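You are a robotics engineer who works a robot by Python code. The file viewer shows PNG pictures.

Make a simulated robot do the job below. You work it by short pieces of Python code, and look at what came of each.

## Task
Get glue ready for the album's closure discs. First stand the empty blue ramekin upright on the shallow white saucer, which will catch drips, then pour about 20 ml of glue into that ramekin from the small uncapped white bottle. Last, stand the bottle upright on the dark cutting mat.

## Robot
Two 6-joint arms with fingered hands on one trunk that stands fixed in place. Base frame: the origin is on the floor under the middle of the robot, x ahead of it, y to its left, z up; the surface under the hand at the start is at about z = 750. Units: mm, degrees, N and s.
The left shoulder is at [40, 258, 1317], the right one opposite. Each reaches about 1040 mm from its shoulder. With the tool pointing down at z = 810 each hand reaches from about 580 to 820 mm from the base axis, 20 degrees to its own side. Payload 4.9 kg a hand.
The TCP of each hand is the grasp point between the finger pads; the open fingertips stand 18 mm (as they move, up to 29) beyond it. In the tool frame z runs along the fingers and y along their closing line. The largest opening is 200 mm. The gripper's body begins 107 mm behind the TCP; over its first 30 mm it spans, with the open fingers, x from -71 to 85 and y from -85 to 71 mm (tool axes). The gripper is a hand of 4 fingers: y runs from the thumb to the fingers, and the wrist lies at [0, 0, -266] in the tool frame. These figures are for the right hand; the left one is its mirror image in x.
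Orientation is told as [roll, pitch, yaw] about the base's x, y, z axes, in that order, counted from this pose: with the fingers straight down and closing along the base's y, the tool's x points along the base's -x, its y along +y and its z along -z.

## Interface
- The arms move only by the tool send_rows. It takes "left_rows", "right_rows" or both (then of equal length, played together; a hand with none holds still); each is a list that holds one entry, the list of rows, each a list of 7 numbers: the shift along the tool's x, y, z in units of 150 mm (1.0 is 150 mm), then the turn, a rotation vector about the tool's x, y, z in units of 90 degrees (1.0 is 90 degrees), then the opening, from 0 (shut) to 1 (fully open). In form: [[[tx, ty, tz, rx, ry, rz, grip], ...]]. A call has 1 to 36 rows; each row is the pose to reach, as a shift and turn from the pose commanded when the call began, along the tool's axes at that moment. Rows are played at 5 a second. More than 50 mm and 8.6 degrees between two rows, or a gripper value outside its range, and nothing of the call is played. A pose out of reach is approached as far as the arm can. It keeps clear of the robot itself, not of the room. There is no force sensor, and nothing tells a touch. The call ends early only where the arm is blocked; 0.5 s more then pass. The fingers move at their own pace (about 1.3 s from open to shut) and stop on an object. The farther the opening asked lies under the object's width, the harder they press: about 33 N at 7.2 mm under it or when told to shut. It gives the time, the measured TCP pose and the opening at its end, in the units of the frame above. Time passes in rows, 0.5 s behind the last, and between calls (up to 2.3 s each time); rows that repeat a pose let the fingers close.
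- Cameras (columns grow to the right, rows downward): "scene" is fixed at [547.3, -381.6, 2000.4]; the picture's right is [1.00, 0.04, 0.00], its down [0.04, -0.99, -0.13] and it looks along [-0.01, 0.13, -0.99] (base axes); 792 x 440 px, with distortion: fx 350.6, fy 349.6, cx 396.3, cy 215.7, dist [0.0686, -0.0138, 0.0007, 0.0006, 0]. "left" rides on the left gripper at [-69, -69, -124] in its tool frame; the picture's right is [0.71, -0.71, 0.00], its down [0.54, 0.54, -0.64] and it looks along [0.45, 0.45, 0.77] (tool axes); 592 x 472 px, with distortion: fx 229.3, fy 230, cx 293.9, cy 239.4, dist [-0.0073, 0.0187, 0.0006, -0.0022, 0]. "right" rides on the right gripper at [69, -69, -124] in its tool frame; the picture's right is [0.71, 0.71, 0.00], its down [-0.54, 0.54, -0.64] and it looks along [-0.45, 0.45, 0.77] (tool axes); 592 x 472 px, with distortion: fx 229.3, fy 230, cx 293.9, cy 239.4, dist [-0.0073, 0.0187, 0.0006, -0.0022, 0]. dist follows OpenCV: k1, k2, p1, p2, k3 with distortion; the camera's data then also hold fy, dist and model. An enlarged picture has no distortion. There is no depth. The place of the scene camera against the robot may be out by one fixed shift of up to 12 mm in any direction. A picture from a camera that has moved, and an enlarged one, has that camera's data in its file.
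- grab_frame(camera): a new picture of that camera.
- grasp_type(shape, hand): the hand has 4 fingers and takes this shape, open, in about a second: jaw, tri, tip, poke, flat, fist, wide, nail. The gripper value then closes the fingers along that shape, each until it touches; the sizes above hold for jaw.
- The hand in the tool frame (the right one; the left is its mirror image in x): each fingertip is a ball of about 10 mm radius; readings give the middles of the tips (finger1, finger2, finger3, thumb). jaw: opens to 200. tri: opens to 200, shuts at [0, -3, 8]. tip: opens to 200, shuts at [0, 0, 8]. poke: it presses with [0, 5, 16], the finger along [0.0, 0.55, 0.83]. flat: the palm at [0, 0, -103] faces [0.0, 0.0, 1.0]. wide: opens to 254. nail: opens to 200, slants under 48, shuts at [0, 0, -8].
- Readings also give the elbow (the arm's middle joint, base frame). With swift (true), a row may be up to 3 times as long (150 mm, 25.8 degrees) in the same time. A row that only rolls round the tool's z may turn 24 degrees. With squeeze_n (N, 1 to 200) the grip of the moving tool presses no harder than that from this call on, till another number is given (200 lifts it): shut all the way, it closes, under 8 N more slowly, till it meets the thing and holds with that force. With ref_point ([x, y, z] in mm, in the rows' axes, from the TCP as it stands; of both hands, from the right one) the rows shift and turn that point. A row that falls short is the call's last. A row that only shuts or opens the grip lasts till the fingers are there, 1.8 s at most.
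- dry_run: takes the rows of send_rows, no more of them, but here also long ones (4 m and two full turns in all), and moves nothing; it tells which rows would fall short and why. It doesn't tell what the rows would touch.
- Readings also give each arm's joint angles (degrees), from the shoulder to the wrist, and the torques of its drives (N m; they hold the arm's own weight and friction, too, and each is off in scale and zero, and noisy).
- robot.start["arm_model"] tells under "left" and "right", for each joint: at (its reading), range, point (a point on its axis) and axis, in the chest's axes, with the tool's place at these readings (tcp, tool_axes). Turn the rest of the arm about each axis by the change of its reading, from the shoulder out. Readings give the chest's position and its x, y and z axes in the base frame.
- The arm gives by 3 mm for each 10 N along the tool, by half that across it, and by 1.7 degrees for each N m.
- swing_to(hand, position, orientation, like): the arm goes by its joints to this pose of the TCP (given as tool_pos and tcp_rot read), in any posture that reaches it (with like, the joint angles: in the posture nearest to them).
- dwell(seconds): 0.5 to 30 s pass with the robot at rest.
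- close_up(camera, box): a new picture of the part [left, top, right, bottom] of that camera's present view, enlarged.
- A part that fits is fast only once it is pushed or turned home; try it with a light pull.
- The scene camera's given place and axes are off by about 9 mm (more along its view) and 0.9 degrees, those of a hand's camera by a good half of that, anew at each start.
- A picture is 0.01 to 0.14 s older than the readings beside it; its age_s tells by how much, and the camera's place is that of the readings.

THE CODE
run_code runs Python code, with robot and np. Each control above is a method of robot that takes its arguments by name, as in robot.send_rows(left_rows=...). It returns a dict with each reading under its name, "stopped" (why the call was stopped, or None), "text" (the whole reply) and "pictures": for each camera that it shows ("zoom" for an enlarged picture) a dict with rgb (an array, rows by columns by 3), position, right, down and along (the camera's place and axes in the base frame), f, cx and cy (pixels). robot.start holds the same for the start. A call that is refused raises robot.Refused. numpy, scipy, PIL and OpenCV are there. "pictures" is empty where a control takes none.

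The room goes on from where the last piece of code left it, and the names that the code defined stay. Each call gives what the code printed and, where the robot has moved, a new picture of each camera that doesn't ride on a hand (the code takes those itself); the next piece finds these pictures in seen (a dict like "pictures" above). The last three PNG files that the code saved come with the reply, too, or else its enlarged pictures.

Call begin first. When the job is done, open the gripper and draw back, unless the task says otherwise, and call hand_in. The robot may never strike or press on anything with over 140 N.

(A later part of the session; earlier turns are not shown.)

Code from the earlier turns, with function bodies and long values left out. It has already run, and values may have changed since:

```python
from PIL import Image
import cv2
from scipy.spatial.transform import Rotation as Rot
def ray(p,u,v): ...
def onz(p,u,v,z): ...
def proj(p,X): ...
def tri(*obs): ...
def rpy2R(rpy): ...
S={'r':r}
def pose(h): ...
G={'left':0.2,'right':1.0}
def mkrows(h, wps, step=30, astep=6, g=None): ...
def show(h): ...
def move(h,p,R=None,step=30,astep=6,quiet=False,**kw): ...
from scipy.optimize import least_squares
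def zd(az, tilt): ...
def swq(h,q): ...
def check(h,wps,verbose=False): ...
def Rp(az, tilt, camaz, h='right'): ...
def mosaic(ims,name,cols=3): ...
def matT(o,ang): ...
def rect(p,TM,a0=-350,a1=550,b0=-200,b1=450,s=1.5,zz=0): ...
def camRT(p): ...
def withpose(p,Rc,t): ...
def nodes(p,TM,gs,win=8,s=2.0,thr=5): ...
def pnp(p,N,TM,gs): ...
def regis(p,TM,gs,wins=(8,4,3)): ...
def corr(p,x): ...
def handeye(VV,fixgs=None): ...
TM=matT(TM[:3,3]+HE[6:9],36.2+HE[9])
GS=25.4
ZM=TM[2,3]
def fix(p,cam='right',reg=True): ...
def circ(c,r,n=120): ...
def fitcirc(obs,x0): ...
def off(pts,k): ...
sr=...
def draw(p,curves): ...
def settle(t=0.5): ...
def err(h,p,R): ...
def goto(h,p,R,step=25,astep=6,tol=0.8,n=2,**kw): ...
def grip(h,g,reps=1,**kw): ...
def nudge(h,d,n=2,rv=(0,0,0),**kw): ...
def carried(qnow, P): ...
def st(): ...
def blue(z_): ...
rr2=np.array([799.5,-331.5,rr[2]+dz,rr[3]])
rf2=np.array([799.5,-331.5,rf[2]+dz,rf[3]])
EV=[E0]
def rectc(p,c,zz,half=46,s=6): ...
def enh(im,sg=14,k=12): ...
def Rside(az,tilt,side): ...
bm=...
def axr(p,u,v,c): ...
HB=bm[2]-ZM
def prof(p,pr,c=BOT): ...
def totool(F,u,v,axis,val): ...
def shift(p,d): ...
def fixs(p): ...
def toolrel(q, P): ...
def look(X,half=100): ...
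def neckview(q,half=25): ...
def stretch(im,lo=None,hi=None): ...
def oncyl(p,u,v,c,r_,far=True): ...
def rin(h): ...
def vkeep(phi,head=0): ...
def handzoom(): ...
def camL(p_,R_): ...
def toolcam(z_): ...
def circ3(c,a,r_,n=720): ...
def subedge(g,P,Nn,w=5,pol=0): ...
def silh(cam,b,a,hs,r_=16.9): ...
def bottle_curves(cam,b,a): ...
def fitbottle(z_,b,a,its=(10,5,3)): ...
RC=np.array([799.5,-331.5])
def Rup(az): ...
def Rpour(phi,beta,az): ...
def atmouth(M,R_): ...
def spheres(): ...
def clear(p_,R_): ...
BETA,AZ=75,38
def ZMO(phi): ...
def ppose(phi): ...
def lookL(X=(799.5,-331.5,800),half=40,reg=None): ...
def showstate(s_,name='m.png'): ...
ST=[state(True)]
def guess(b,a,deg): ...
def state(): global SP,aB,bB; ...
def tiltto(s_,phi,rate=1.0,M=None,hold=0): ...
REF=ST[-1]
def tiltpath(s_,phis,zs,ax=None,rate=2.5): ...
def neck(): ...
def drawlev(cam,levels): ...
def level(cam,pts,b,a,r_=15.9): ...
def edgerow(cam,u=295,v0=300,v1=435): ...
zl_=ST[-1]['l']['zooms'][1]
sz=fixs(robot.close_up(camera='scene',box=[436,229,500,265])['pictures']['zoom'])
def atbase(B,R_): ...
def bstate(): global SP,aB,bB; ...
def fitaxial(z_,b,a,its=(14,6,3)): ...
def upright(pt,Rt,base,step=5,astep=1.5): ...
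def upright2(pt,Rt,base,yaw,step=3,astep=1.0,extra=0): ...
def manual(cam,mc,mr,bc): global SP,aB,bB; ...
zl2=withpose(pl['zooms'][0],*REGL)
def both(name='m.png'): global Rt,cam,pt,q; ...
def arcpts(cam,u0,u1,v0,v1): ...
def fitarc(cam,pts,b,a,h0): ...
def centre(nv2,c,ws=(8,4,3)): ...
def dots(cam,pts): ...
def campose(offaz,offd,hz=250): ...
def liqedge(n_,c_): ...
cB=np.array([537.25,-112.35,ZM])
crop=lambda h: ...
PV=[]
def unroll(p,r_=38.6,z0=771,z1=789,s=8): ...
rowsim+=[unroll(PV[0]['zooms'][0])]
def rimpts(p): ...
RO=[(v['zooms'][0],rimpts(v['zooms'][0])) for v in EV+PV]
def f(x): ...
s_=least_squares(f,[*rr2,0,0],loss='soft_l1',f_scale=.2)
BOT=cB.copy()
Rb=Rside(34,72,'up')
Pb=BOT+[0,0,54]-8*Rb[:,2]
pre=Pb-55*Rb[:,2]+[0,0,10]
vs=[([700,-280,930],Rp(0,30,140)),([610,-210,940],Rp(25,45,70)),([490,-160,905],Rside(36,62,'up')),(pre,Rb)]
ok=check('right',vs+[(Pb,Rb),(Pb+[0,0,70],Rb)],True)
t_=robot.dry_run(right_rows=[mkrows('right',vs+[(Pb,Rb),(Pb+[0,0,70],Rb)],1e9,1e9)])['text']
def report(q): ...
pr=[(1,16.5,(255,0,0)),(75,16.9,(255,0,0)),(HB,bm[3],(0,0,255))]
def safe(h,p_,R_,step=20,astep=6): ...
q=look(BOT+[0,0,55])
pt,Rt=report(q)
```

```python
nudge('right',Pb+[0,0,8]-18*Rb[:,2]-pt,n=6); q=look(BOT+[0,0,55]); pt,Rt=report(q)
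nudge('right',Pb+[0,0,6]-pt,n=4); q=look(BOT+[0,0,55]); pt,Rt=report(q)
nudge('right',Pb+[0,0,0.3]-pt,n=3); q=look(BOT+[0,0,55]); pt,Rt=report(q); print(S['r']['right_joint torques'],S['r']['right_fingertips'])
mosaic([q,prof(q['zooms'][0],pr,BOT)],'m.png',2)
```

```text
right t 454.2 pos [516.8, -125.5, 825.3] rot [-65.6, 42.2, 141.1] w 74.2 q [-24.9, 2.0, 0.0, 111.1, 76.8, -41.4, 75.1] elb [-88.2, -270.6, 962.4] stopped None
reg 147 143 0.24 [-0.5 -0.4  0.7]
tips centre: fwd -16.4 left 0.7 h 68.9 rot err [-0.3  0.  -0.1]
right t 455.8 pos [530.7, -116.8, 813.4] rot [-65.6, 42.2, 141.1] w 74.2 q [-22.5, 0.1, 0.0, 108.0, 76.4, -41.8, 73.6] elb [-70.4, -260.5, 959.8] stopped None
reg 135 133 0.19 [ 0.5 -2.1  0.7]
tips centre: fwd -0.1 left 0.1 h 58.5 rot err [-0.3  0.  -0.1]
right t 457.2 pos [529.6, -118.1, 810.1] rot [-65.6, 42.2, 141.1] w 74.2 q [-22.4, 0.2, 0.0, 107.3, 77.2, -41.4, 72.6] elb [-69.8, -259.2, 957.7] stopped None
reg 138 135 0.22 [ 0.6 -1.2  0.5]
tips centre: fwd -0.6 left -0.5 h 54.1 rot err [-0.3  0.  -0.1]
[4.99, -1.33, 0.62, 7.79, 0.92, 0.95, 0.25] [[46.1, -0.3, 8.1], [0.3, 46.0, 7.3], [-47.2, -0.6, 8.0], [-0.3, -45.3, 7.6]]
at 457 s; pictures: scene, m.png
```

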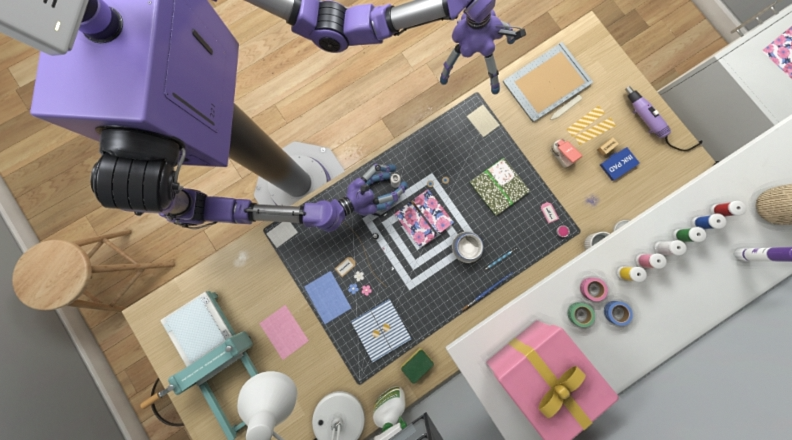

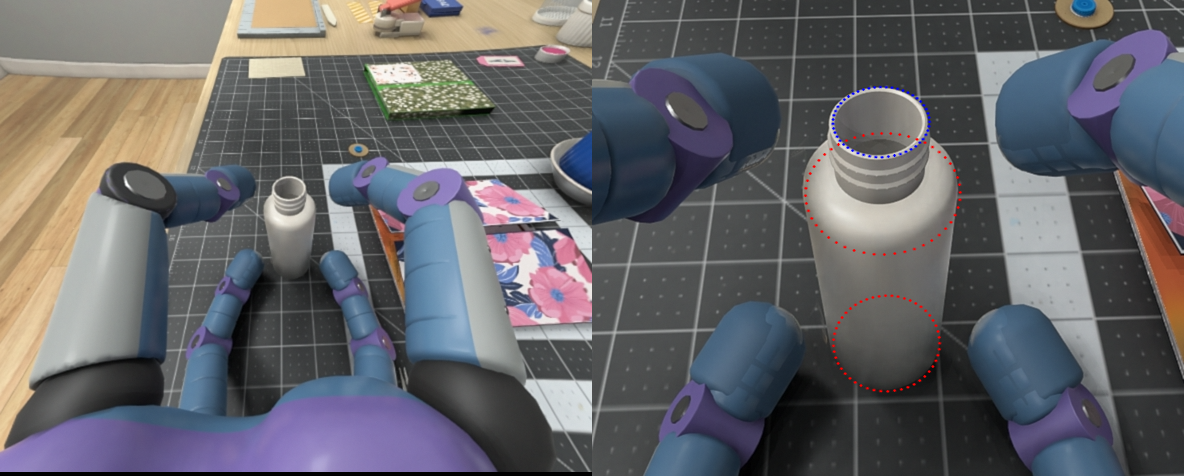

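```python
nudge('right',0.7*zd(124,90)+0.5*zd(34,90)+[0,0,-0.8],n=1); q=look(BOT+[0,0,55]); pt,Rt=report(q); print(S['r']['right_joint torques'])
(bt,at),_,_=toolrel(q,[BOT,BOT+[0,0,1]]); at=at-bt
grip('right',0.0,reps=3,squeeze_n=4)
g0=handzoom(); bB,aB=fitbottle(g0['zooms'][0],*guess(bt,at,2.5),(12,6,3))
nudge('right',[0,0,6],n=3)
grip('right',0.0,reps=2,squeeze_n=6)
g1=handzoom(); bB,aB=fitbottle(g1['zooms'][0],bB,aB,(12,6,3)); SP=spheres()
c1=toolcam(g1['zooms'][0]); mosaic([g0['zooms'][0],draw(c1,bottle_curves(c1,bB,aB))],'m.png',2)
```

```text
right t 458.1 pos [529.4, -115.9, 809.4] rot [-65.6, 42.2, 141.1] w 74.2 q [-22.4, 0.0, 0.0, 107.1, 77.2, -41.4, 72.3] elb [-73.6, -258.5, 959.5] stopped None
reg 133 129 0.2 [ 2.  -0.8  0.6]
tips centre: fwd -0.1 left 0.4 h 53.1 rot err [-0.3  0.  -0.1]
[6.12, 0.09, 0.38, 7.68, 0.97, 0.98, 0.31]
grip 44.9 [[31.9, 0.7, 7.6], [0.4, 33.1, 7.3], [-31.4, -2.0, 7.6], [-0.1, -29.6, 7.0]]
n [52, 56, 19, 20, 17] med 0.07 base [-33.7  35.7  25. ] mouth [ 29.7 -28.4  -7.9] axis-vs-toolz 69.93 side -0.32
right t 462.3 pos [529.4, -116.8, 815.0] rot [-65.6, 42.2, 141.1] w 44.5 q [-22.7, 0.1, 0.0, 108.3, 76.2, -41.8, 73.9] elb [-73.4, -261.6, 958.0] stopped None
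grip 44.0 [[30.6, 1.5, 7.0], [-0.4, 32.2, 7.3], [-30.5, -0.8, 8.5], [-0.4, -29.1, 7.8]]
n [53, 56, 18, 20, 19] med 0.074 base [-34.   35.3  26.2] mouth [ 28.9 -28.   -9.2] axis-vs-toolz 68.38 side -0.15
at 464 s; pictures: scene, m.png
```

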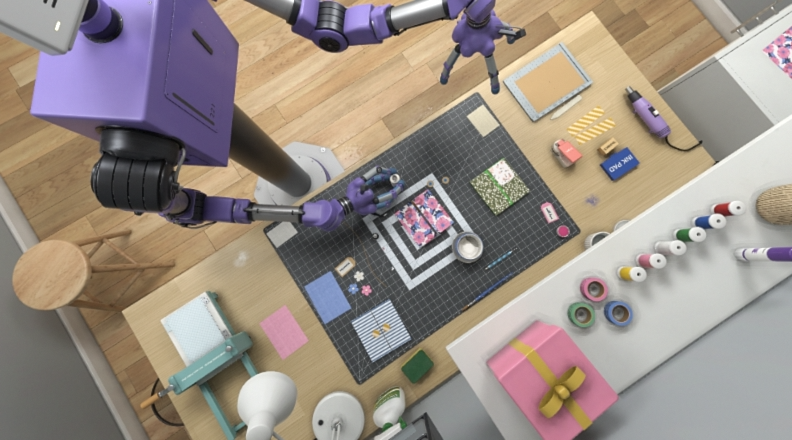

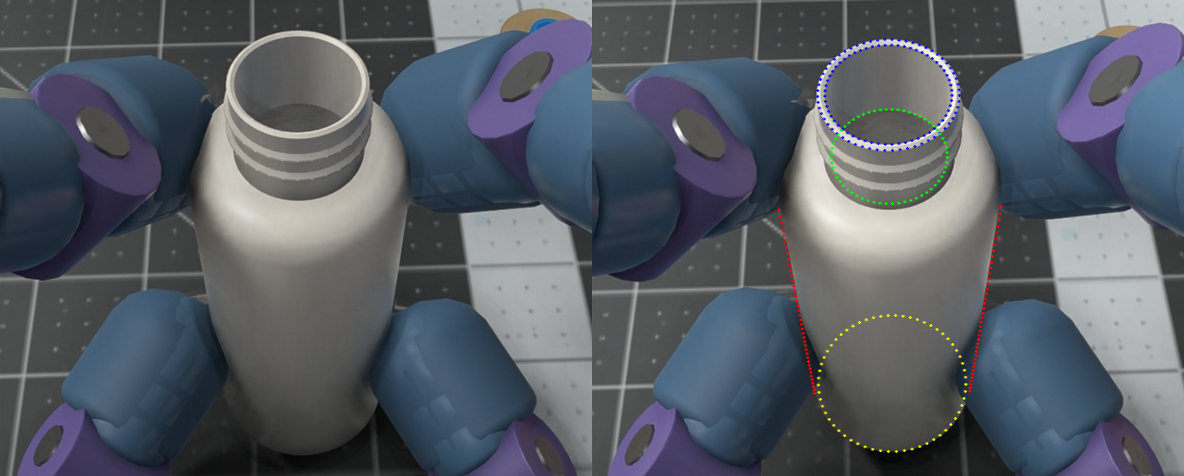

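```python
def smooth(h,wps,n):
    p0,Rr=pose(h); P=[p0]+[np.array(w[0],float) for w in wps]; Rs_=[Rr]+[w[1] for w in wps]
    L=np.r_[0,np.cumsum([np.linalg.norm(P[i+1]-P[i])+200*Rot.from_matrix(Rs_[i+1]@Rs_[i].T).magnitude() for i in range(len(wps))])]
    from scipy.spatial.transform import Slerp
    sl=Slerp(L,Rot.from_matrix(np.array(Rs_))); rows=[]
    for i in range(1,n+1):
        s=L[-1]*(1-np.cos(np.pi*i/n))/2; s=min(s,L[-1]); pi=np.array([np.interp(s,L,[p[k] for p in P]) for k in range(3)]); Ri=sl(s).as_matrix()
        rows.append([*map(float,Rr.T@(pi-p0)/150),*map(float,Rot.from_matrix(Rr.T@Ri).as_rotvec()/(np.pi/2)),G[h]])
    t_=robot.dry_run(**{h+'_rows':[rows]})['text']
    if not t_.startswith('every'): raise RuntimeError(t_[:300])
    S['r']=robot.send_rows(**{h+'_rows':[rows]}); settle(); show(h)
def hf():
    global bB,aB,SP
    g=handzoom(); bB,aB=fitbottle(g['zooms'][0],bB,aB,(12,6,3)); SP=spheres(); return g
print([(ph,clear(*ppose(ph))) for ph in (0,20,40,55,65,72,80,86)])
smooth('right',[(atmouth([545,-125,885],Rup(AZ)),Rup(AZ)),(atmouth([620,-200,938],Rup(AZ)),Rup(AZ))],30); g=hf()
smooth('right',[ppose(0)],34); g2=hf()
for p_,R_ in [([775,90,980],Rp(-35,22,15,'left')),([777.6,-28,972.4],rpy2R([-22.3,17.2,70.0]))]: safe('left',p_,R_,20,5)
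settle(1); p=lookL((797,-335,850),75); q_,N,e=regis(p,TM,GS,(9,4,3)); print(len(e),len(N),np.median(e),q_['position']-p['position']); REGL=camRT(q_)
mosaic([g['zooms'][0],g2['zooms'][0],p['zooms'][0]],'m.png',3)
```

```text
[(0, (np.float64(28.0), np.float64(91.9))), (20, (np.float64(18.0), np.float64(82.0))), (40, (np.float64(7.5), np.float64(71.5))), (55, (np.float64(13.0), np.float64(66.8))), (65, (np.float64(14.3), np.float64(66.7))), (72, (np.float64(15.2), np.float64(71.8))), (80, (np.float64(13.8), np.float64(77.7))), (86, (np.float64(14.8), np.float64(78.7)))]
right t 470.4 pos [617.4, -202.5, 898.3] rot [-60.4, 41.2, 148.2] w 44.4 q [-7.8, 19.8, 0.0, 107.8, 78.2, -51.0, 99.6] elb [23.9, -385.8, 966.3] stopped None
n [53, 56, 19, 10, 12] med 0.041 base [-33.5  35.3  26.4] mouth [ 28.8 -28.  -10.1] axis-vs-toolz 67.67 side -0.42
right t 478.2 pos [796.2, -332.1, 898.3] rot [-60.2, 40.7, 148.5] w 45.2 q [24.3, 23.4, 0.0, 65.4, 97.6, -60.9, 82.4] elb [209.0, -406.1, 1016.2] stopped None
n [54, 56, 17, 18, 19] med 0.058 base [-33.8  34.8  26.8] mouth [ 28.6 -27.7 -10.8] axis-vs-toolz 66.91 side -0.07
left t 480.6 pos [775.6, 90.2, 980.3] rot [-22.0, 1.9, 59.7] w 199.8 q [45.3, -11.8, 0.0, 70.1, 141.7, 118.7, -62.6] elb [324.8, 181.0, 1081.1] stopped None
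left t 482.6 pos [775.5, -27.3, 971.2] rot [-22.2, 17.3, 70.1] w 199.8 q [48.1, -17.7, 0.0, 60.3, 152.5, 108.9, -38.9] elb [325.3, 146.2, 1104.0] stopped None
208 208 0.15741228007888813 [-1.2  1.4  2. ]
at 484 s; pictures: scene, m.png
```

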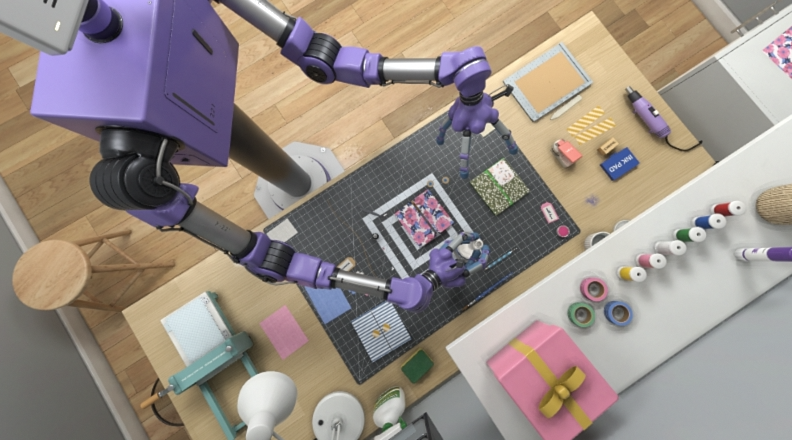

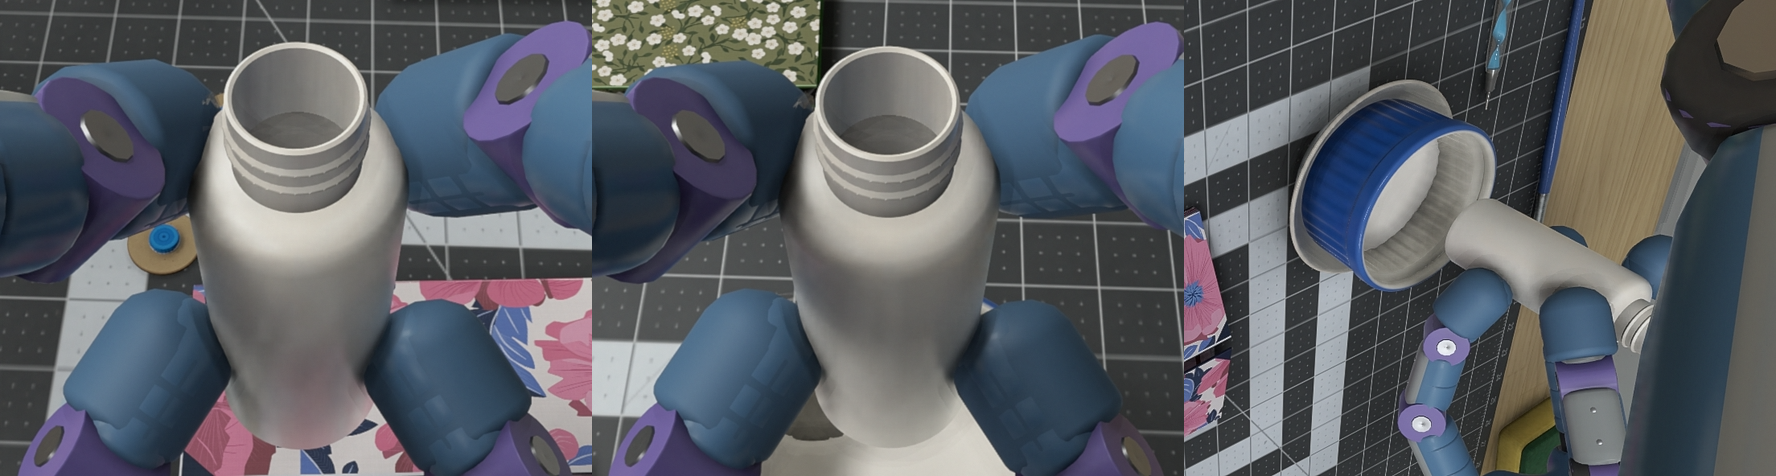

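```python
AX=np.cross([0,0,1.],zd(BETA,90))
ST.append(state())
tiltpath(ST[-1],[20,35],[938,924],ax=AX,rate=2.0); settle(0.6); ST.append(state())
tiltpath(ST[-1],[48,60],[906,888],rate=1.5); settle(0.6); ST.append(state())
tiltpath(ST[-1],[68,76],[877,870],rate=1.2); settle(1.0); ST.append(state()); showstate(ST[-1])
```

```text
reg 113 113 0.23 [ 1.3 -1.1 -0. ]
n [55, 56, 16, 18, 19] med 0.053 base [-33.4  35.   27.2] mouth [ 28.5 -27.5 -11.2] axis-vs-toolz 66.46 side -0.27
t 483.6 tilt 1.77 az -128.2 mouth [ 800.4 -330.3  939.1] clear (np.float64(26.7), np.float64(90.6)) [[29.7, -0.3, 8.0], [-0.4, 32.2, 7.3], [-29.2, 0.6, 7.8], [-1.0, -29.0, 7.0]]
right t 487.7 pos [792.3, -352.9, 893.7] rot [-12.1, 40.5, -179.3] w 41.2 q [27.6, 18.0, 0.0, 76.9, 55.4, -78.4, 101.4] elb [232.2, -371.2, 1015.6] stopped None
reg 122 121 0.13 [ 1.1 -1.5  0.4]
n [6, 6, 3, 14, 10] med 0.152 base [-32.7  35.2  25.4] mouth [ 28.9 -27.4 -13.3] axis-vs-toolz 66.22 side -0.37
t 488.3 tilt 34.75 az 76.2 mouth [ 802.  -328.9  926.2] clear (np.float64(21.6), np.float64(85.6)) [[25.8, 3.2, 6.8], [0.2, 24.6, 5.2], [-22.6, -0.2, 4.8], [0.1, -26.8, 7.2]]
right t 492.2 pos [788.3, -361.5, 868.4] rot [17.0, 30.2, -161.7] w 38.7 q [29.7, 8.1, 0.0, 75.7, 25.6, -85.3, 99.2] elb [254.4, -311.8, 1011.6] stopped None
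reg 86 84 0.15 [ 0.1 -0.5  0.6]
n [14, 20, 10, 19, 19] med 0.176 base [-29.6  31.1  23.7] mouth [ 30.6 -29.9 -19.7] axis-vs-toolz 63.12 side -0.37
t 492.8 tilt 58.06 az 78.9 mouth [ 799.3 -322.8  892.1] clear (np.float64(18.2), np.float64(74.6)) [[26.0, 1.6, 7.0], [0.2, 25.6, 5.2], [-22.8, 0.6, 5.7], [0.3, -26.2, 7.2]]
right t 498.7 pos [792.7, -375.2, 860.6] rot [33.5, 20.5, -154.6] w 36.5 q [31.6, 1.9, 0.0, 70.6, 3.1, -84.1, 96.0] elb [262.1, -271.0, 1013.9] stopped None
reg 47 46 0.1 [ 0.8 -0.4 -1.3]
n [36, 1, 1, 13, 16] med 0.131 base [-29.3  33.2  19.6] mouth [ 29.9 -31.5 -19.4] axis-vs-toolz 65.99 side -2.28
t 499.7 tilt 79.34 az 78.5 mouth [ 802.  -328.5  869.5] clear (np.float64(10.4), np.float64(74.4)) [[24.1, 3.1, 6.0], [0.5, 23.0, 4.7], [-22.9, -0.8, 6.5], [0.5, -23.7, 7.6]]
at 502 s; pictures: scene, m.png
```

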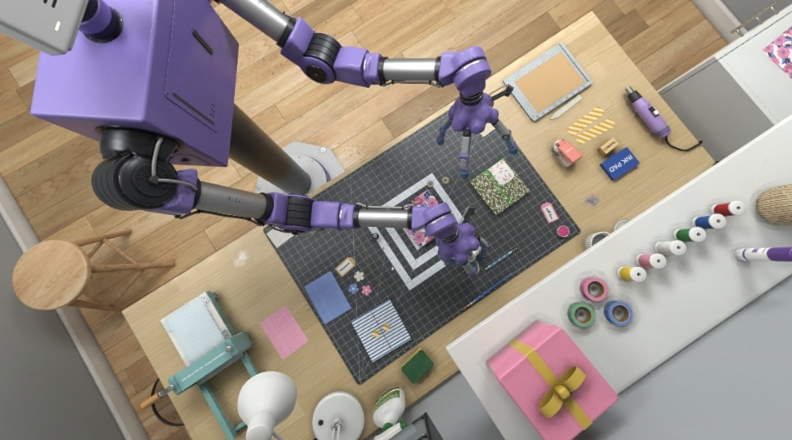

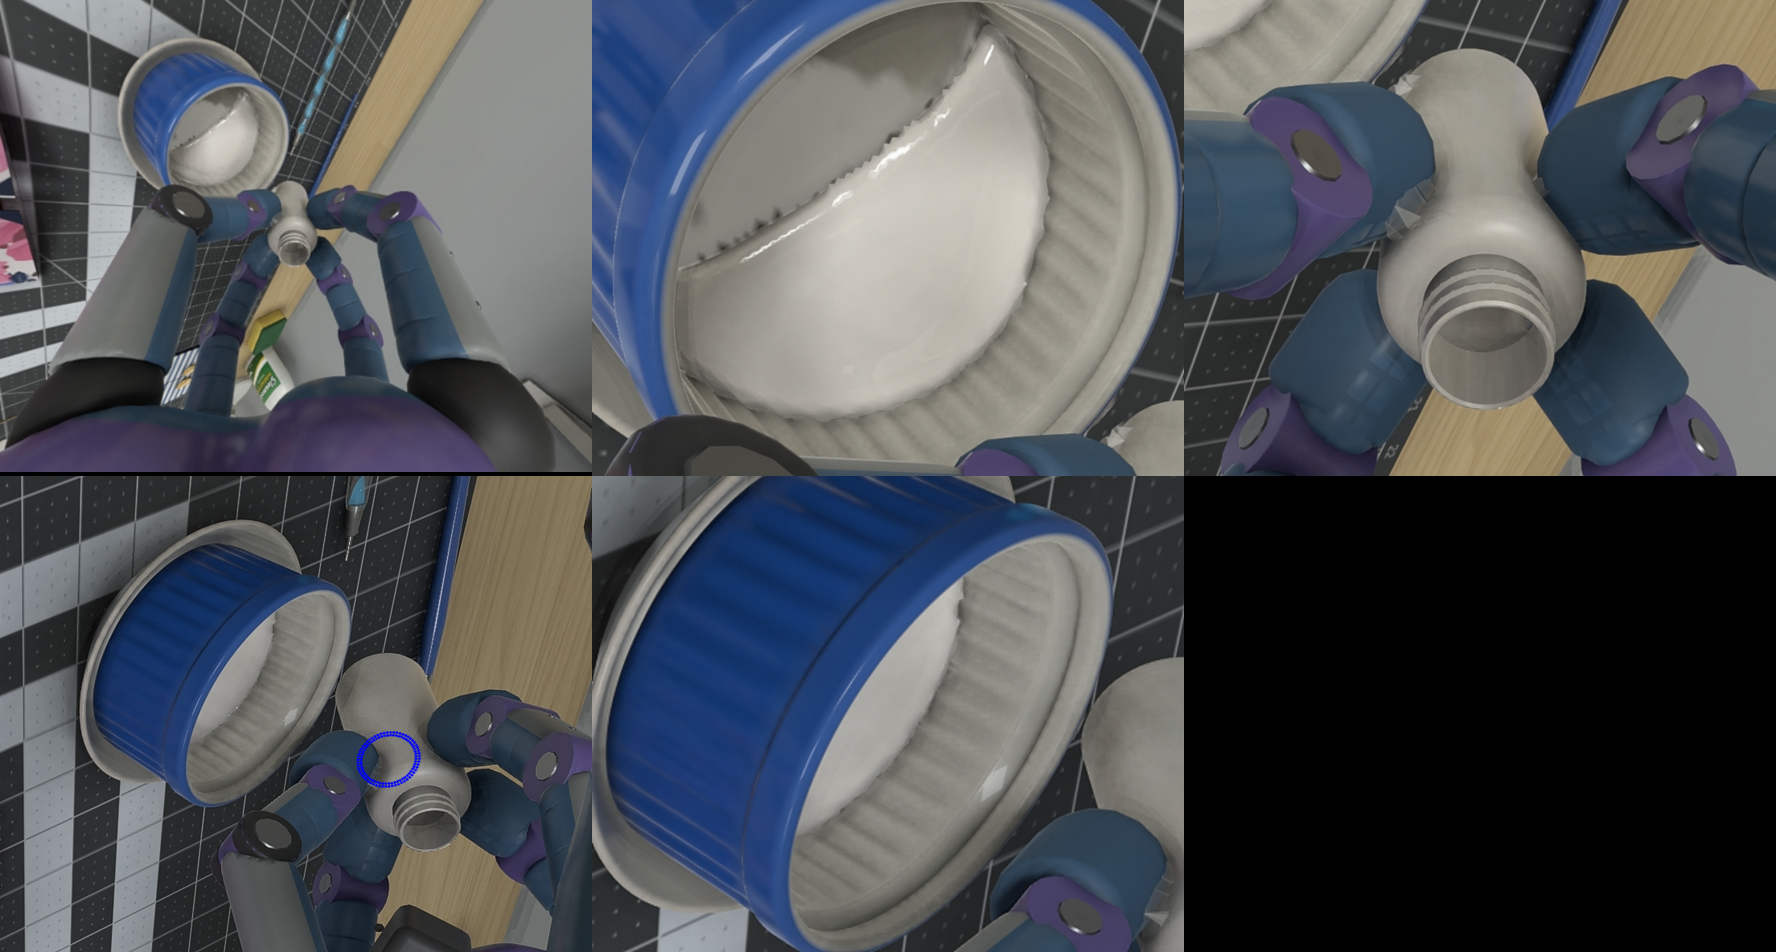

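```python
mosaic([s_['r']['zooms'][1] for s_ in ST[-4:-1]]+[s_['l']['zooms'][0] for s_ in ST[-4:-1]],'m1.png',3)
FIT=False
s_=state(); qr=s_['r']; cam=toolcam(qr['zooms'][1]); zl0=s_['l']['zooms'][0]
mouth,e=tri((qr['zooms'][1],303,356),(zl0,432,828-476)); print('mouth',mouth,e)
pl=lookL((799.5,-335,815),62,REGL); zl1=withpose(pl['zooms'][0],*REGL)
sz3=fixs(robot.close_up(camera='scene',box=[420,222,520,278])['pictures']['zoom'])
mosaic([qr['zooms'][1],draw(zl1,[(circ(rr2,rr2[3],60),(255,0,0)),(circ(sr,sr[3],60),(0,255,0))]),qr,sz3],'m2.png',2)
```

```text
reg 47 46 0.11 [ 0.9 -0.4 -1.2]
t 499.7 tilt 79.32 az 78.5 mouth [ 802.1 -328.6  869.6] clear (np.float64(10.5), np.float64(74.4)) [[24.1, 3.1, 6.0], [0.5, 23.0, 4.7], [-22.9, -0.8, 6.5], [0.5, -23.7, 7.6]]
mouth [ 785.6 -372.3  873.3] [0.9, 0.9]
at 507 s; pictures: m1.png, m2.png
```

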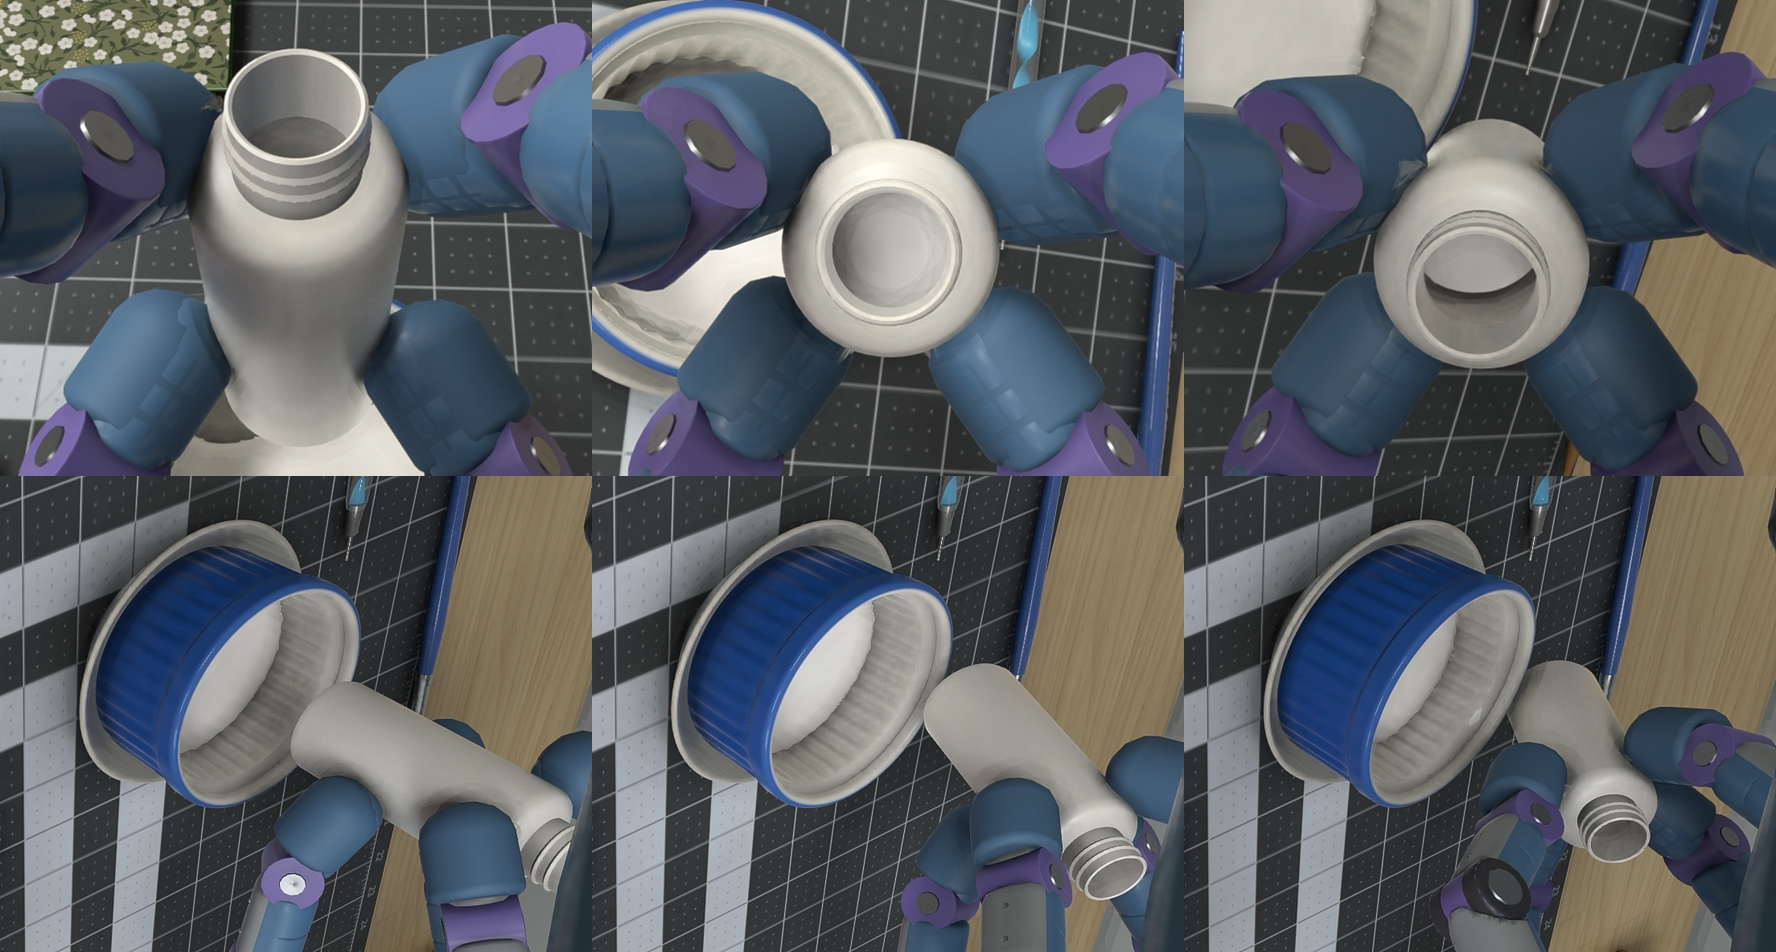

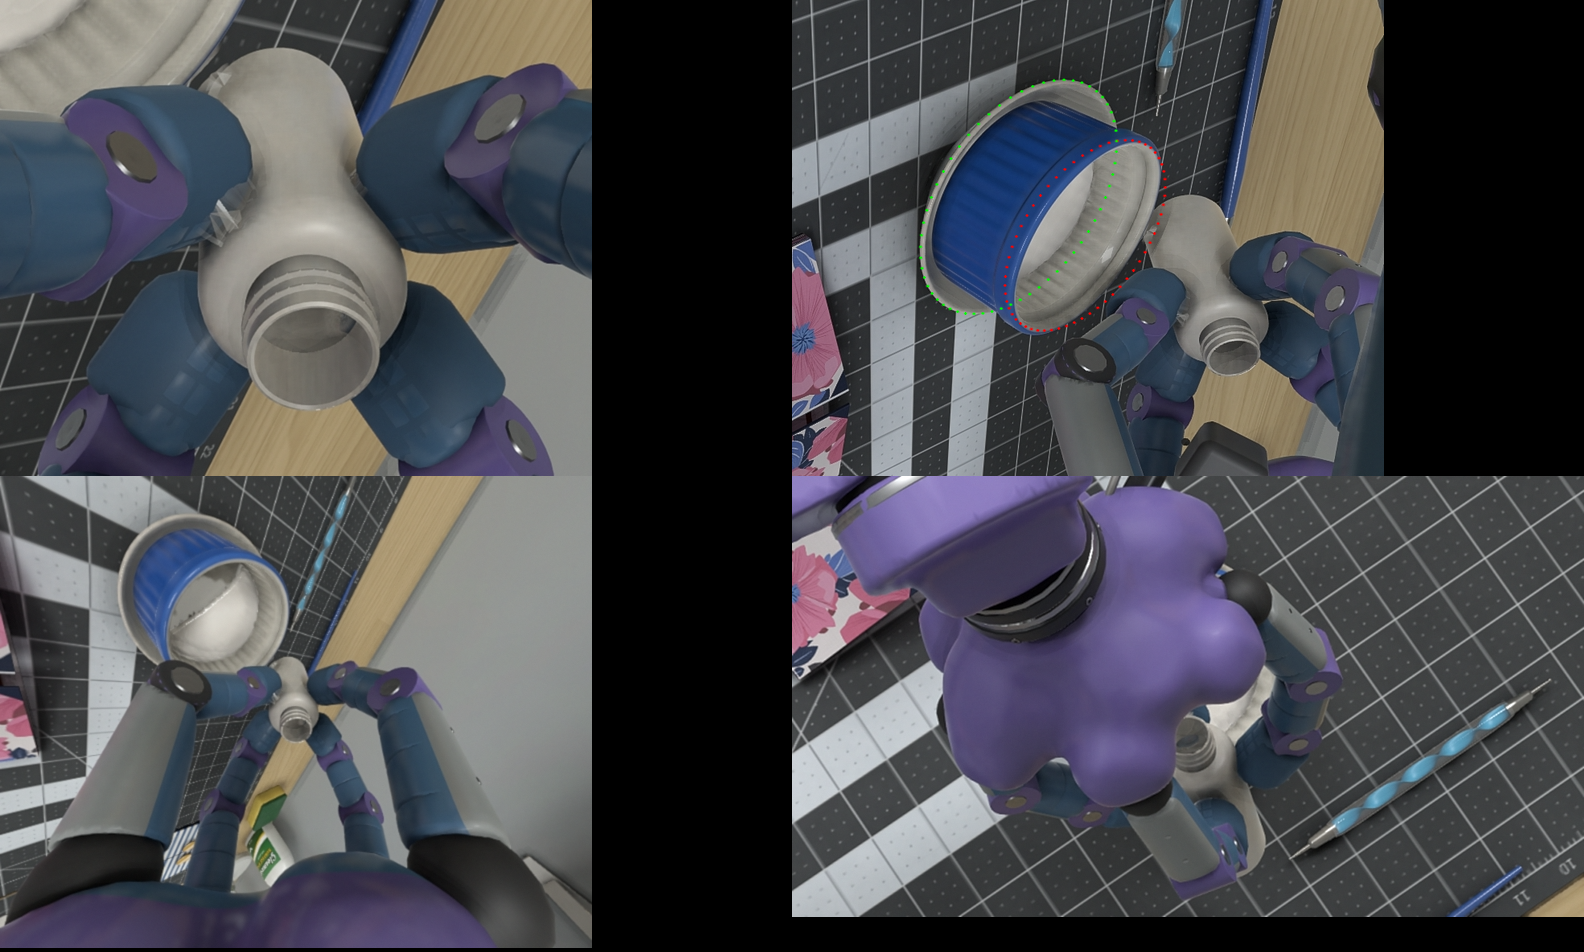

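```python
pt,Rt=s_['pt'],s_['Rt']; zr=qr['zooms'][1]
# manual outline points: (camera, u, v, kind)
ring_r=[(248,352),(380,355),(312,409),(313,300)]
base_r=[(285,48),(235,65),(335,70)]
side_r=[(352,110),(360,150)]
ring_l=[(402,826-476),(461,830-476),(428,850-476)]
base_l=[(386,654-476),(336,705-476),(352,668-476),(420,664-476)]
side_l=[(436,695-476),(345,735-476)]
def f(x):
    m=x[:3]; a=np.array([x[3],x[4],1.]); a/=np.linalg.norm(a); out=[]
    for c_,pts,h_,r_ in [(zr,ring_r,96,9.28),(zl0,ring_l,96,9.28),(zr,base_r,1.5,16.4),(zl0,base_l,1.5,16.4)]:
        for u,v in pts:
            o,d=ray(c_,u,v); c=m-a*(96-h_); P=o+d*((c-o)@a)/(d@a); out.append(np.linalg.norm(P-c)-r_)
    for c_,pts in [(zr,side_r),(zl0,side_l)]:
        for u,v in pts:
            o,d=ray(c_,u,v); n_=np.cross(d,a); out.append(abs((o-m)@n_)/np.linalg.norm(n_)-16.9)
    return np.array(out)
s=least_squares(f,[*mouth,-0.5,0.4],loss='soft_l1',f_scale=.5); print(s.fun)
aw=np.array([s.x[3],s.x[4],1.]); aw/=np.linalg.norm(aw); bw=s.x[:3]-96*aw; print('base',bw,'mouth',s.x[:3],'tilt',np.degrees(np.arccos(aw[2])))
bB,aB=Rt.T@(bw-pt),Rt.T@aw; SP=spheres(); print('in hand',bB,aB*100,np.degrees(np.arccos(-aB[2])))
for t_ in S['r']['right_fingertips']:
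    d=np.array(t_)-bB; print('tip h %.1f r %.1f'%(d@aB,np.linalg.norm(d-aB*(d@aB))))
# ramekin now
def rimfit(views,x0,ws=(22,10,5)):
    x=np.array(x0,float)
    for w in ws:
        RO=[]
        for p in views:
            im=p['rgb'].astype(np.float32); g=cv2.GaussianBlur(im[...,2]-im[...,0],(0,0),1); P=proj(p,circ3(x[:3],np.array([x[3]/57.3,x[4]/57.3,1]),42.6,90)); Nn=P-P.mean(0); Nn/=np.linalg.norm(Nn,axis=1)[:,None]
            ok=(P[:,0]>w+2)&(P[:,0]<p['rgb'].shape[1]-w-2)&(P[:,1]>w+2)&(P[:,1]<p['rgb'].shape[0]-w-2); RO.append((p,subedge(g,P[ok],Nn[ok],w,1)))
        def f(x):
            n_=np.array([x[3]/57.3,x[4]/57.3,1]); out=[]
            for p,pts in RO:
                for u,v in pts:
                    o,d=ray(p,u,v); P=o+d*((x[:3]-o)@n_)/(d@n_); out.append(np.linalg.norm(P-x[:3])-42.6)
            return np.array(out)
        s=least_squares(f,x,loss='cauchy',f_scale=.3); x=s.x
    print('rim',np.round(x,2).tolist(),[len(r[1]) for r in RO],np.median(np.abs(s.fun)).round(2)); return x
RX=rimfit([qr['zooms'][0],s_['l']['zooms'][1],zl1],[799,-334,816,0,-4])
rimc=lambda x: circ3(x[:3],np.array([x[3]/57.3,x[4]/57.3,1]),42.6,60)
ro=circ3(RX[:3]-[0,0,2],np.array([RX[3]/57.3,RX[4]/57.3,1]),44.5,180); d=ro-bw; hh_=d@aw; print('bottle wall to rim',(np.linalg.norm(d-np.outer(hh_,aw),axis=1)-16.9).min())
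print('pen tip',onz(sz3,1292-792,859-476,ZM+2),'tq',S['r']['right_joint torques'])
mosaic([draw(zr,bottle_curves(zr,bw,aw)),draw(zl1,bottle_curves(zl1,bw,aw)+[(rimc(RX),(255,0,0))]),draw(sz3,bottle_curves(sz3,bw,aw))],'m.png',3)
```

```text
[-0.1 -0.3  0.  -0.8  0.3  0.3 -1.5  0.7  0.5  0.4 -1.   0.2 -1.7  0.5
 -1.3 -2.3  0.7 -0.4]
base [ 819.5 -405.8  806.4] mouth [ 786.  -356.9  881.9] tilt 38.16259831426528
in hand [-8.5  3.6 67.5] [ 18.5  -8.3 -97.9] 11.704272967897491
tip h 66.3 r 21.2
tip h 61.6 r 24.8
tip h 57.4 r 25.5
tip h 62.6 r 22.3
rim [799.18, -331.14, 816.98, 0.45, -8.39] [50, 67, 62] 0.12
bottle wall to rim 8.731583527005899
pen tip [ 860.4 -412.3  754.6] tq [27.08, 1.49, 1.14, 7.56, -0.26, 0.78, 0.17]
at 507 s; pictures: none, as the robot has not moved
```

```python
zl3=withpose(lookL(bw+aw*48,30,REGL)['zooms'][0],*REGL)
sz4=fixs(robot.close_up(camera='scene',box=[452,245,502,273])['pictures']['zoom'])
mosaic([draw(zr,bottle_curves(zr,bw,aw)),draw(zl3,bottle_curves(zl3,bw,aw)),draw(sz4,bottle_curves(sz4,bw,aw)),zl3],'fit1.png',2)
```

```text
at 509 s; pictures: fit1.png
```

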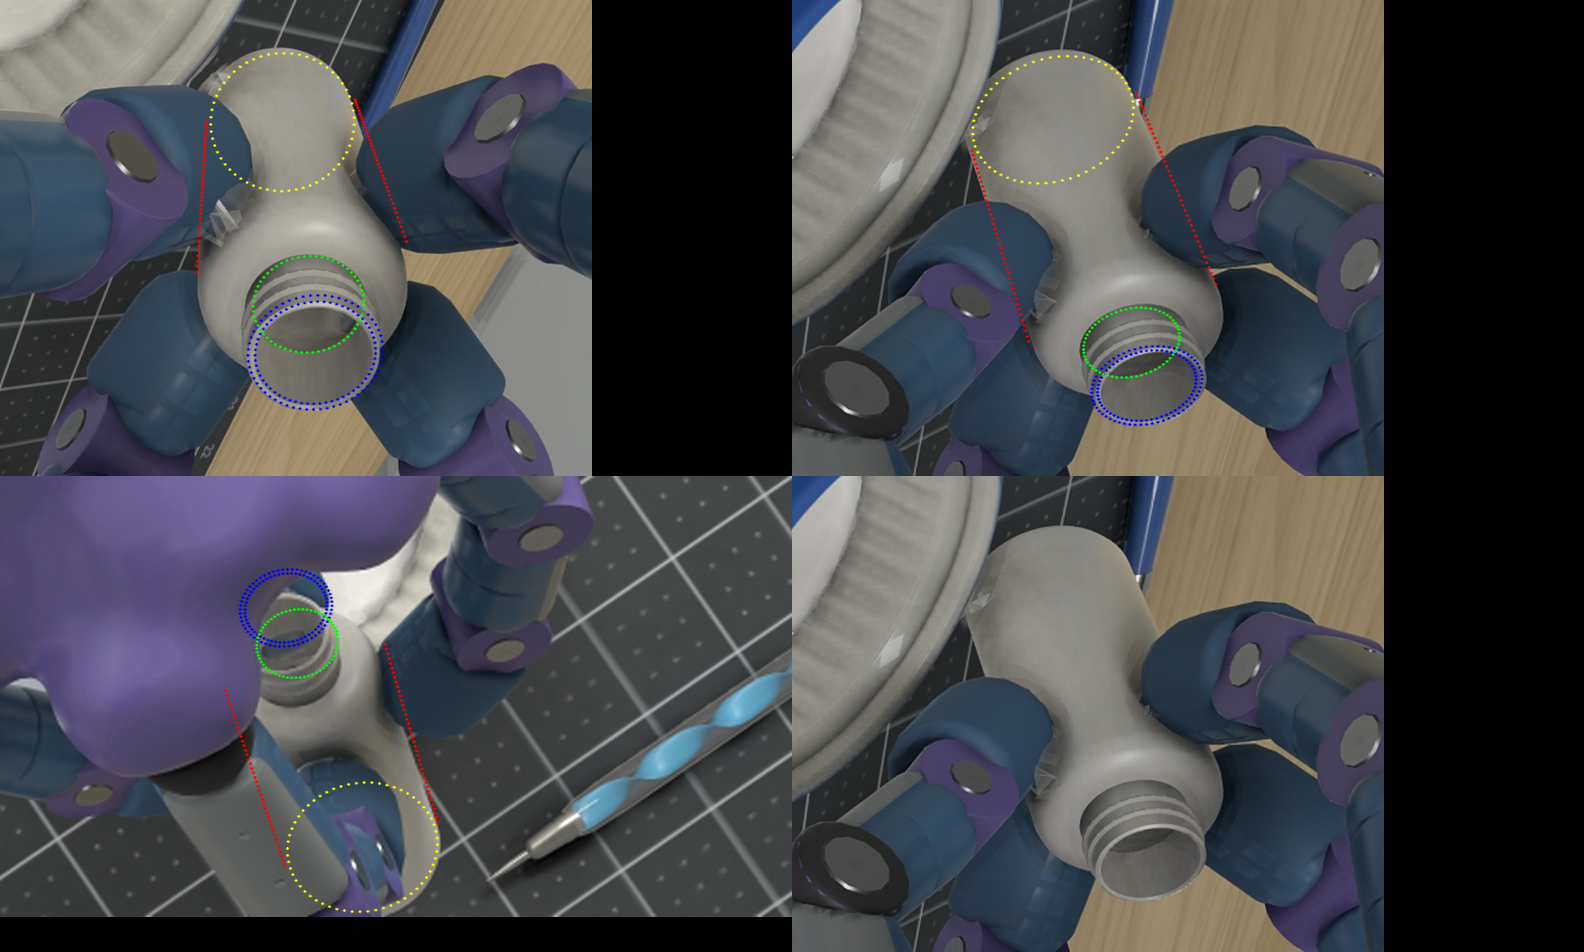

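```python
mouth,e=tri((zr,313,356),(zl3,1150-792,858-476),(sz4,290,631-476)); print(mouth,e)
def f2(x):
    a=np.array([x[0],x[1],1.]); a/=np.linalg.norm(a); out=[]
    for c_,pts in [(zr,[(285,48),(235,65),(335,70)]),(zl3,[(1060-792,525-476),(968-792,610-476),(1120-792,545-476)]),(sz4,[(440,850-476),(415,900-476)])]:
        for u,v in pts:
            o,d=ray(c_,u,v); c=mouth-a*94.5; P=o+d*((c-o)@a)/(d@a); out.append(np.linalg.norm(P-c)-16.6)
    return np.array(out)
s=least_squares(f2,[-0.45,0.6]); print(s.fun); aw=np.array([*s.x,1.]); aw/=np.linalg.norm(aw); bw=mouth-96*aw; print(bw,np.degrees(np.arccos(aw[2])))
bB,aB=Rt.T@(bw-pt),Rt.T@aw; SP=spheres(); print('in hand',bB,np.degrees(np.arccos(-aB[2])))
for t_ in S['r']['right_fingertips']:
    d=np.array(t_)-bB; print('tip h %.1f r %.1f'%(d@aB,np.linalg.norm(d-aB*(d@aB))))
def plan(pt,Rt,legs,n):
    # legs: (base point, fraction of uprighting)
    aw=Rt@aB; rv=np.cross(aw,[0,0,1.]); s_=np.linalg.norm(rv); rv=rv/max(s_,1e-9)*np.arcsin(s_); b0=pt+Rt@bB
    B=np.array([b0]+[l[0] for l in legs],float); Fr=np.array([0]+[l[1] for l in legs]); L=np.r_[0,np.cumsum(np.linalg.norm(np.diff(B,axis=0),axis=1)+np.abs(np.diff(Fr))*np.linalg.norm(rv)*80)]; rows=[]; cl=[]
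    for i in range(1,n+1):
        s=L[-1]*(1-np.cos(np.pi*i/n))/2; b=np.array([np.interp(s,L,B[:,k]) for k in range(3)]); fr=np.interp(s,L,Fr); Ri=Rot.from_rotvec(rv*fr).as_matrix(); pi=b+Ri@(pt-b0)
        rows.append([*map(float,Rt.T@(pi-pt)/150),*map(float,Rt.T@rv*fr/(np.pi/2)),0.0]); cl.append(clear(pi,Ri@Rt))
    return rows,np.array(cl)
rows,cl=plan(pt,Rt,[((812,-428,796),0.1),((765,-445,770),1.0)],28); print(cl.T); print(robot.dry_run(right_rows=[rows])['text'])
mosaic([draw(zr,bottle_curves(zr,bw,aw)),draw(zl3,bottle_curves(zl3,bw,aw)),draw(sz4,bottle_curves(sz4,bw,aw))],'fit2.png',3)
```

```text
[ 786.5 -361.5  879.8] [0.8, 0.2, 0.8]
[ 0.1 -0.3  0.3 -0.3 -0.3  0.1  0.  -0.7]
[ 820.4 -408.2  803.1] 36.93479858290815
in hand [-9.8  4.  71.5] 10.731520582070644
tip h 70.4 r 22.0
tip h 66.4 r 22.9
tip h 61.8 r 24.4
tip h 66.2 r 24.0
[[ 3.6  4.3  5.2  6.1  8.   8.9  8.4  7.8  7.6  8.4  9.6 11.2 13.2 15.4
  17.9 20.5 23.2 25.8 28.3 30.8 33.  35.1 36.9 38.4 39.7 40.5 41.1 41.3]
 [40.7 40.4 39.9 39.3 38.5 37.6 36.5 35.3 34.1 33.1 31.9 30.7 29.6 28.4
  27.2 26.  24.9 23.8 22.8 21.8 21.  20.2 19.5 19.  18.5 18.2 18.  17.9]]
every row is in reach
right fingertips at the last pose, as now bent (base frame): [[786.0, -442.0, 840.0], [768.0, -468.0, 836.0], [741.0, -450.0, 832.0], [756.0, -423.0, 837.0]]
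at 511 s; pictures: scene
```

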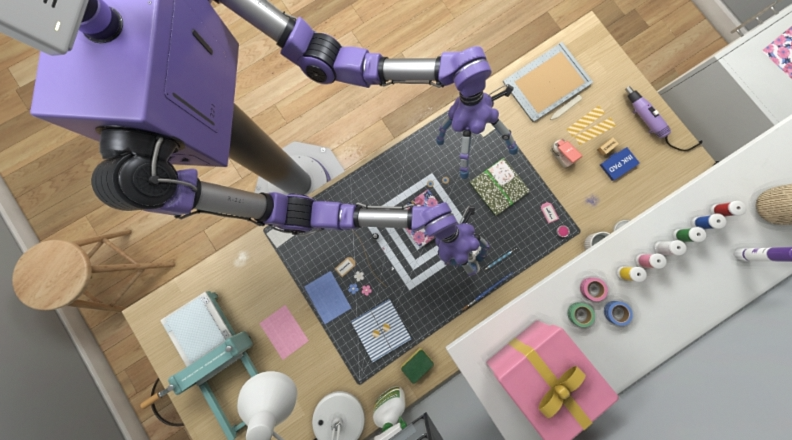

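```python
rows,cl=plan(pt,Rt,[((810,-430,796),0.1),((770,-448,768),0.95),((748,-452,765),1.0)],34); print(cl.min(0))
t_=robot.dry_run(right_rows=[rows])['text']; print(t_[:60])
if t_.startswith('every'):
    S['r']=robot.send_rows(right_rows=[rows]); settle(0.6); show('right')
def both(name):
    global q,pt,Rt,cam,zl2
    h6=handzoom(); q=fix(h6); _,pt,Rt=toolrel(q,BOT); print(S['r']['right_fingertips'],S['r']['right_joint torques'])
    bw,aw=pt+Rt@bB,Rt@aB; print('base',bw,'lean',aw*57.3)
    pl=lookL(bw+aw*48,34,REGL); zl2=withpose(pl['zooms'][0],*REGL); cam=toolcam(h6['zooms'][0])
    mosaic([h6['zooms'][0],draw(cam,bottle_curves(cam,bB,aB)),draw(zl2,bottle_curves(zl2,bw,aw))],name,3)
both('b1.png')
```

```text
[ 3.6 12.9]
every row is in reach
right fingertips at the last pose, as 
right t 521.6 pos [746.6, -454.8, 836.3] rot [-3.5, 10.3, -164.8] w 36.0 q [46.4, 19.5, 0.0, 46.6, 54.7, -105.6, 94.7] elb [315.0, -382.9, 1097.4] stopped None
reg 75 75 0.13 [-0.3 -1.3  0.6]
[[24.1, 3.1, 6.0], [0.5, 23.0, 4.7], [-21.7, -1.1, 5.7], [0.5, -23.7, 7.6]] [29.09, 7.04, 1.09, 7.36, 0.52, 0.52, 0.24]
base [ 748.8 -452.6  764.5] lean [-0.1 -0.2 57.3]
at 522 s; pictures: scene, b1.png
```

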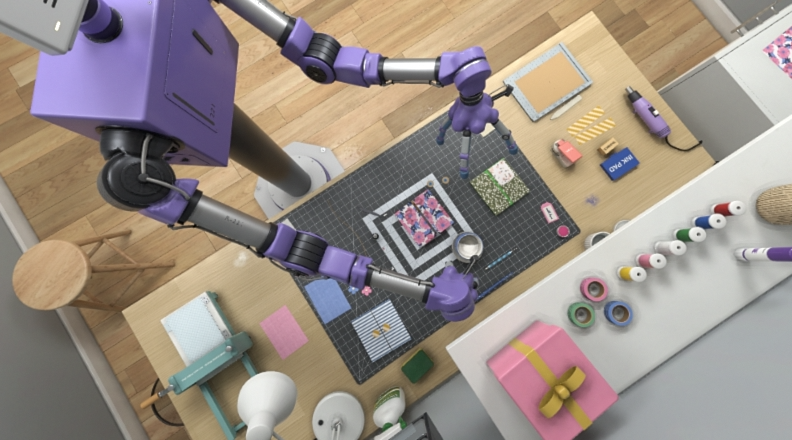

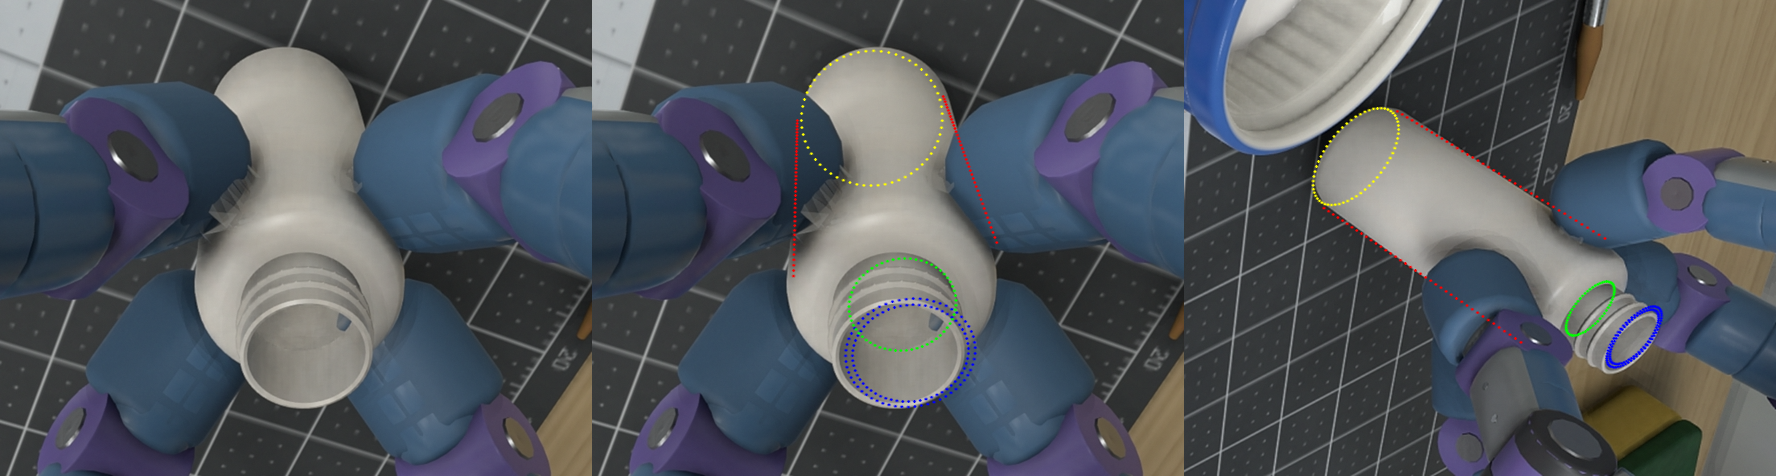

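```python
nudge('right',[0,0,-9.5],n=6); both('b1.png')
nudge('right',[0,0,-2.0],n=2); both('b2.png')
nudge('right',[0,0,-1.3],n=2); both('b3.png')
```

```text
right t 523.8 pos [745.6, -453.8, 827.1] rot [-3.5, 10.3, -164.8] w 36.6 q [46.4, 19.3, 0.0, 45.4, 53.8, -104.0, 93.6] elb [318.8, -383.8, 1099.1] stopped None
reg 68 68 0.15 [ 1.1 -1.  -0.2]
[[24.0, 2.6, 6.4], [0.6, 23.4, 4.2], [-21.7, -1.1, 5.7], [0.3, -24.1, 6.4]] [29.4, 6.65, 1.09, 7.51, 0.47, 0.73, 0.19]
base [ 748.7 -452.7  755.6] lean [-0.  -0.2 57.3]
right t 525.2 pos [745.3, -453.4, 824.8] rot [-3.5, 10.3, -164.8] w 36.3 q [46.4, 19.3, 0.0, 45.0, 53.5, -103.4, 93.3] elb [315.6, -382.6, 1099.8] stopped None
reg 68 68 0.13 [ 0.5 -1.9 -0.6]
[[24.6, 3.4, 7.0], [0.6, 23.4, 4.2], [-21.7, -1.1, 5.7], [0.0, -24.3, 6.6]] [28.05, 7.16, 0.87, 7.56, 0.45, 0.42, 0.26]
base [ 748.6 -452.8  753.1] lean [-0.1 -0.2 57.3]
right t 526.3 pos [746.3, -453.5, 824.9] rot [-3.5, 10.3, -164.9] w 36.4 q [46.4, 19.2, 0.0, 44.9, 53.4, -103.3, 93.2] elb [315.6, -382.6, 1099.8] stopped None
reg 69 69 0.14 [ 0.8 -0.2 -0.3]
[[24.6, 3.4, 7.0], [0.6, 23.4, 4.2], [-22.5, -1.1, 4.5], [0.3, -24.0, 6.0]] [26.12, 5.95, 0.9, 6.79, 0.54, 0.45, 0.22]
base [ 749.1 -452.1  752.5] lean [-0.1 -0.1 57.3]
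at 526 s; pictures: scene, b1.png, b2.png, b3.png
```

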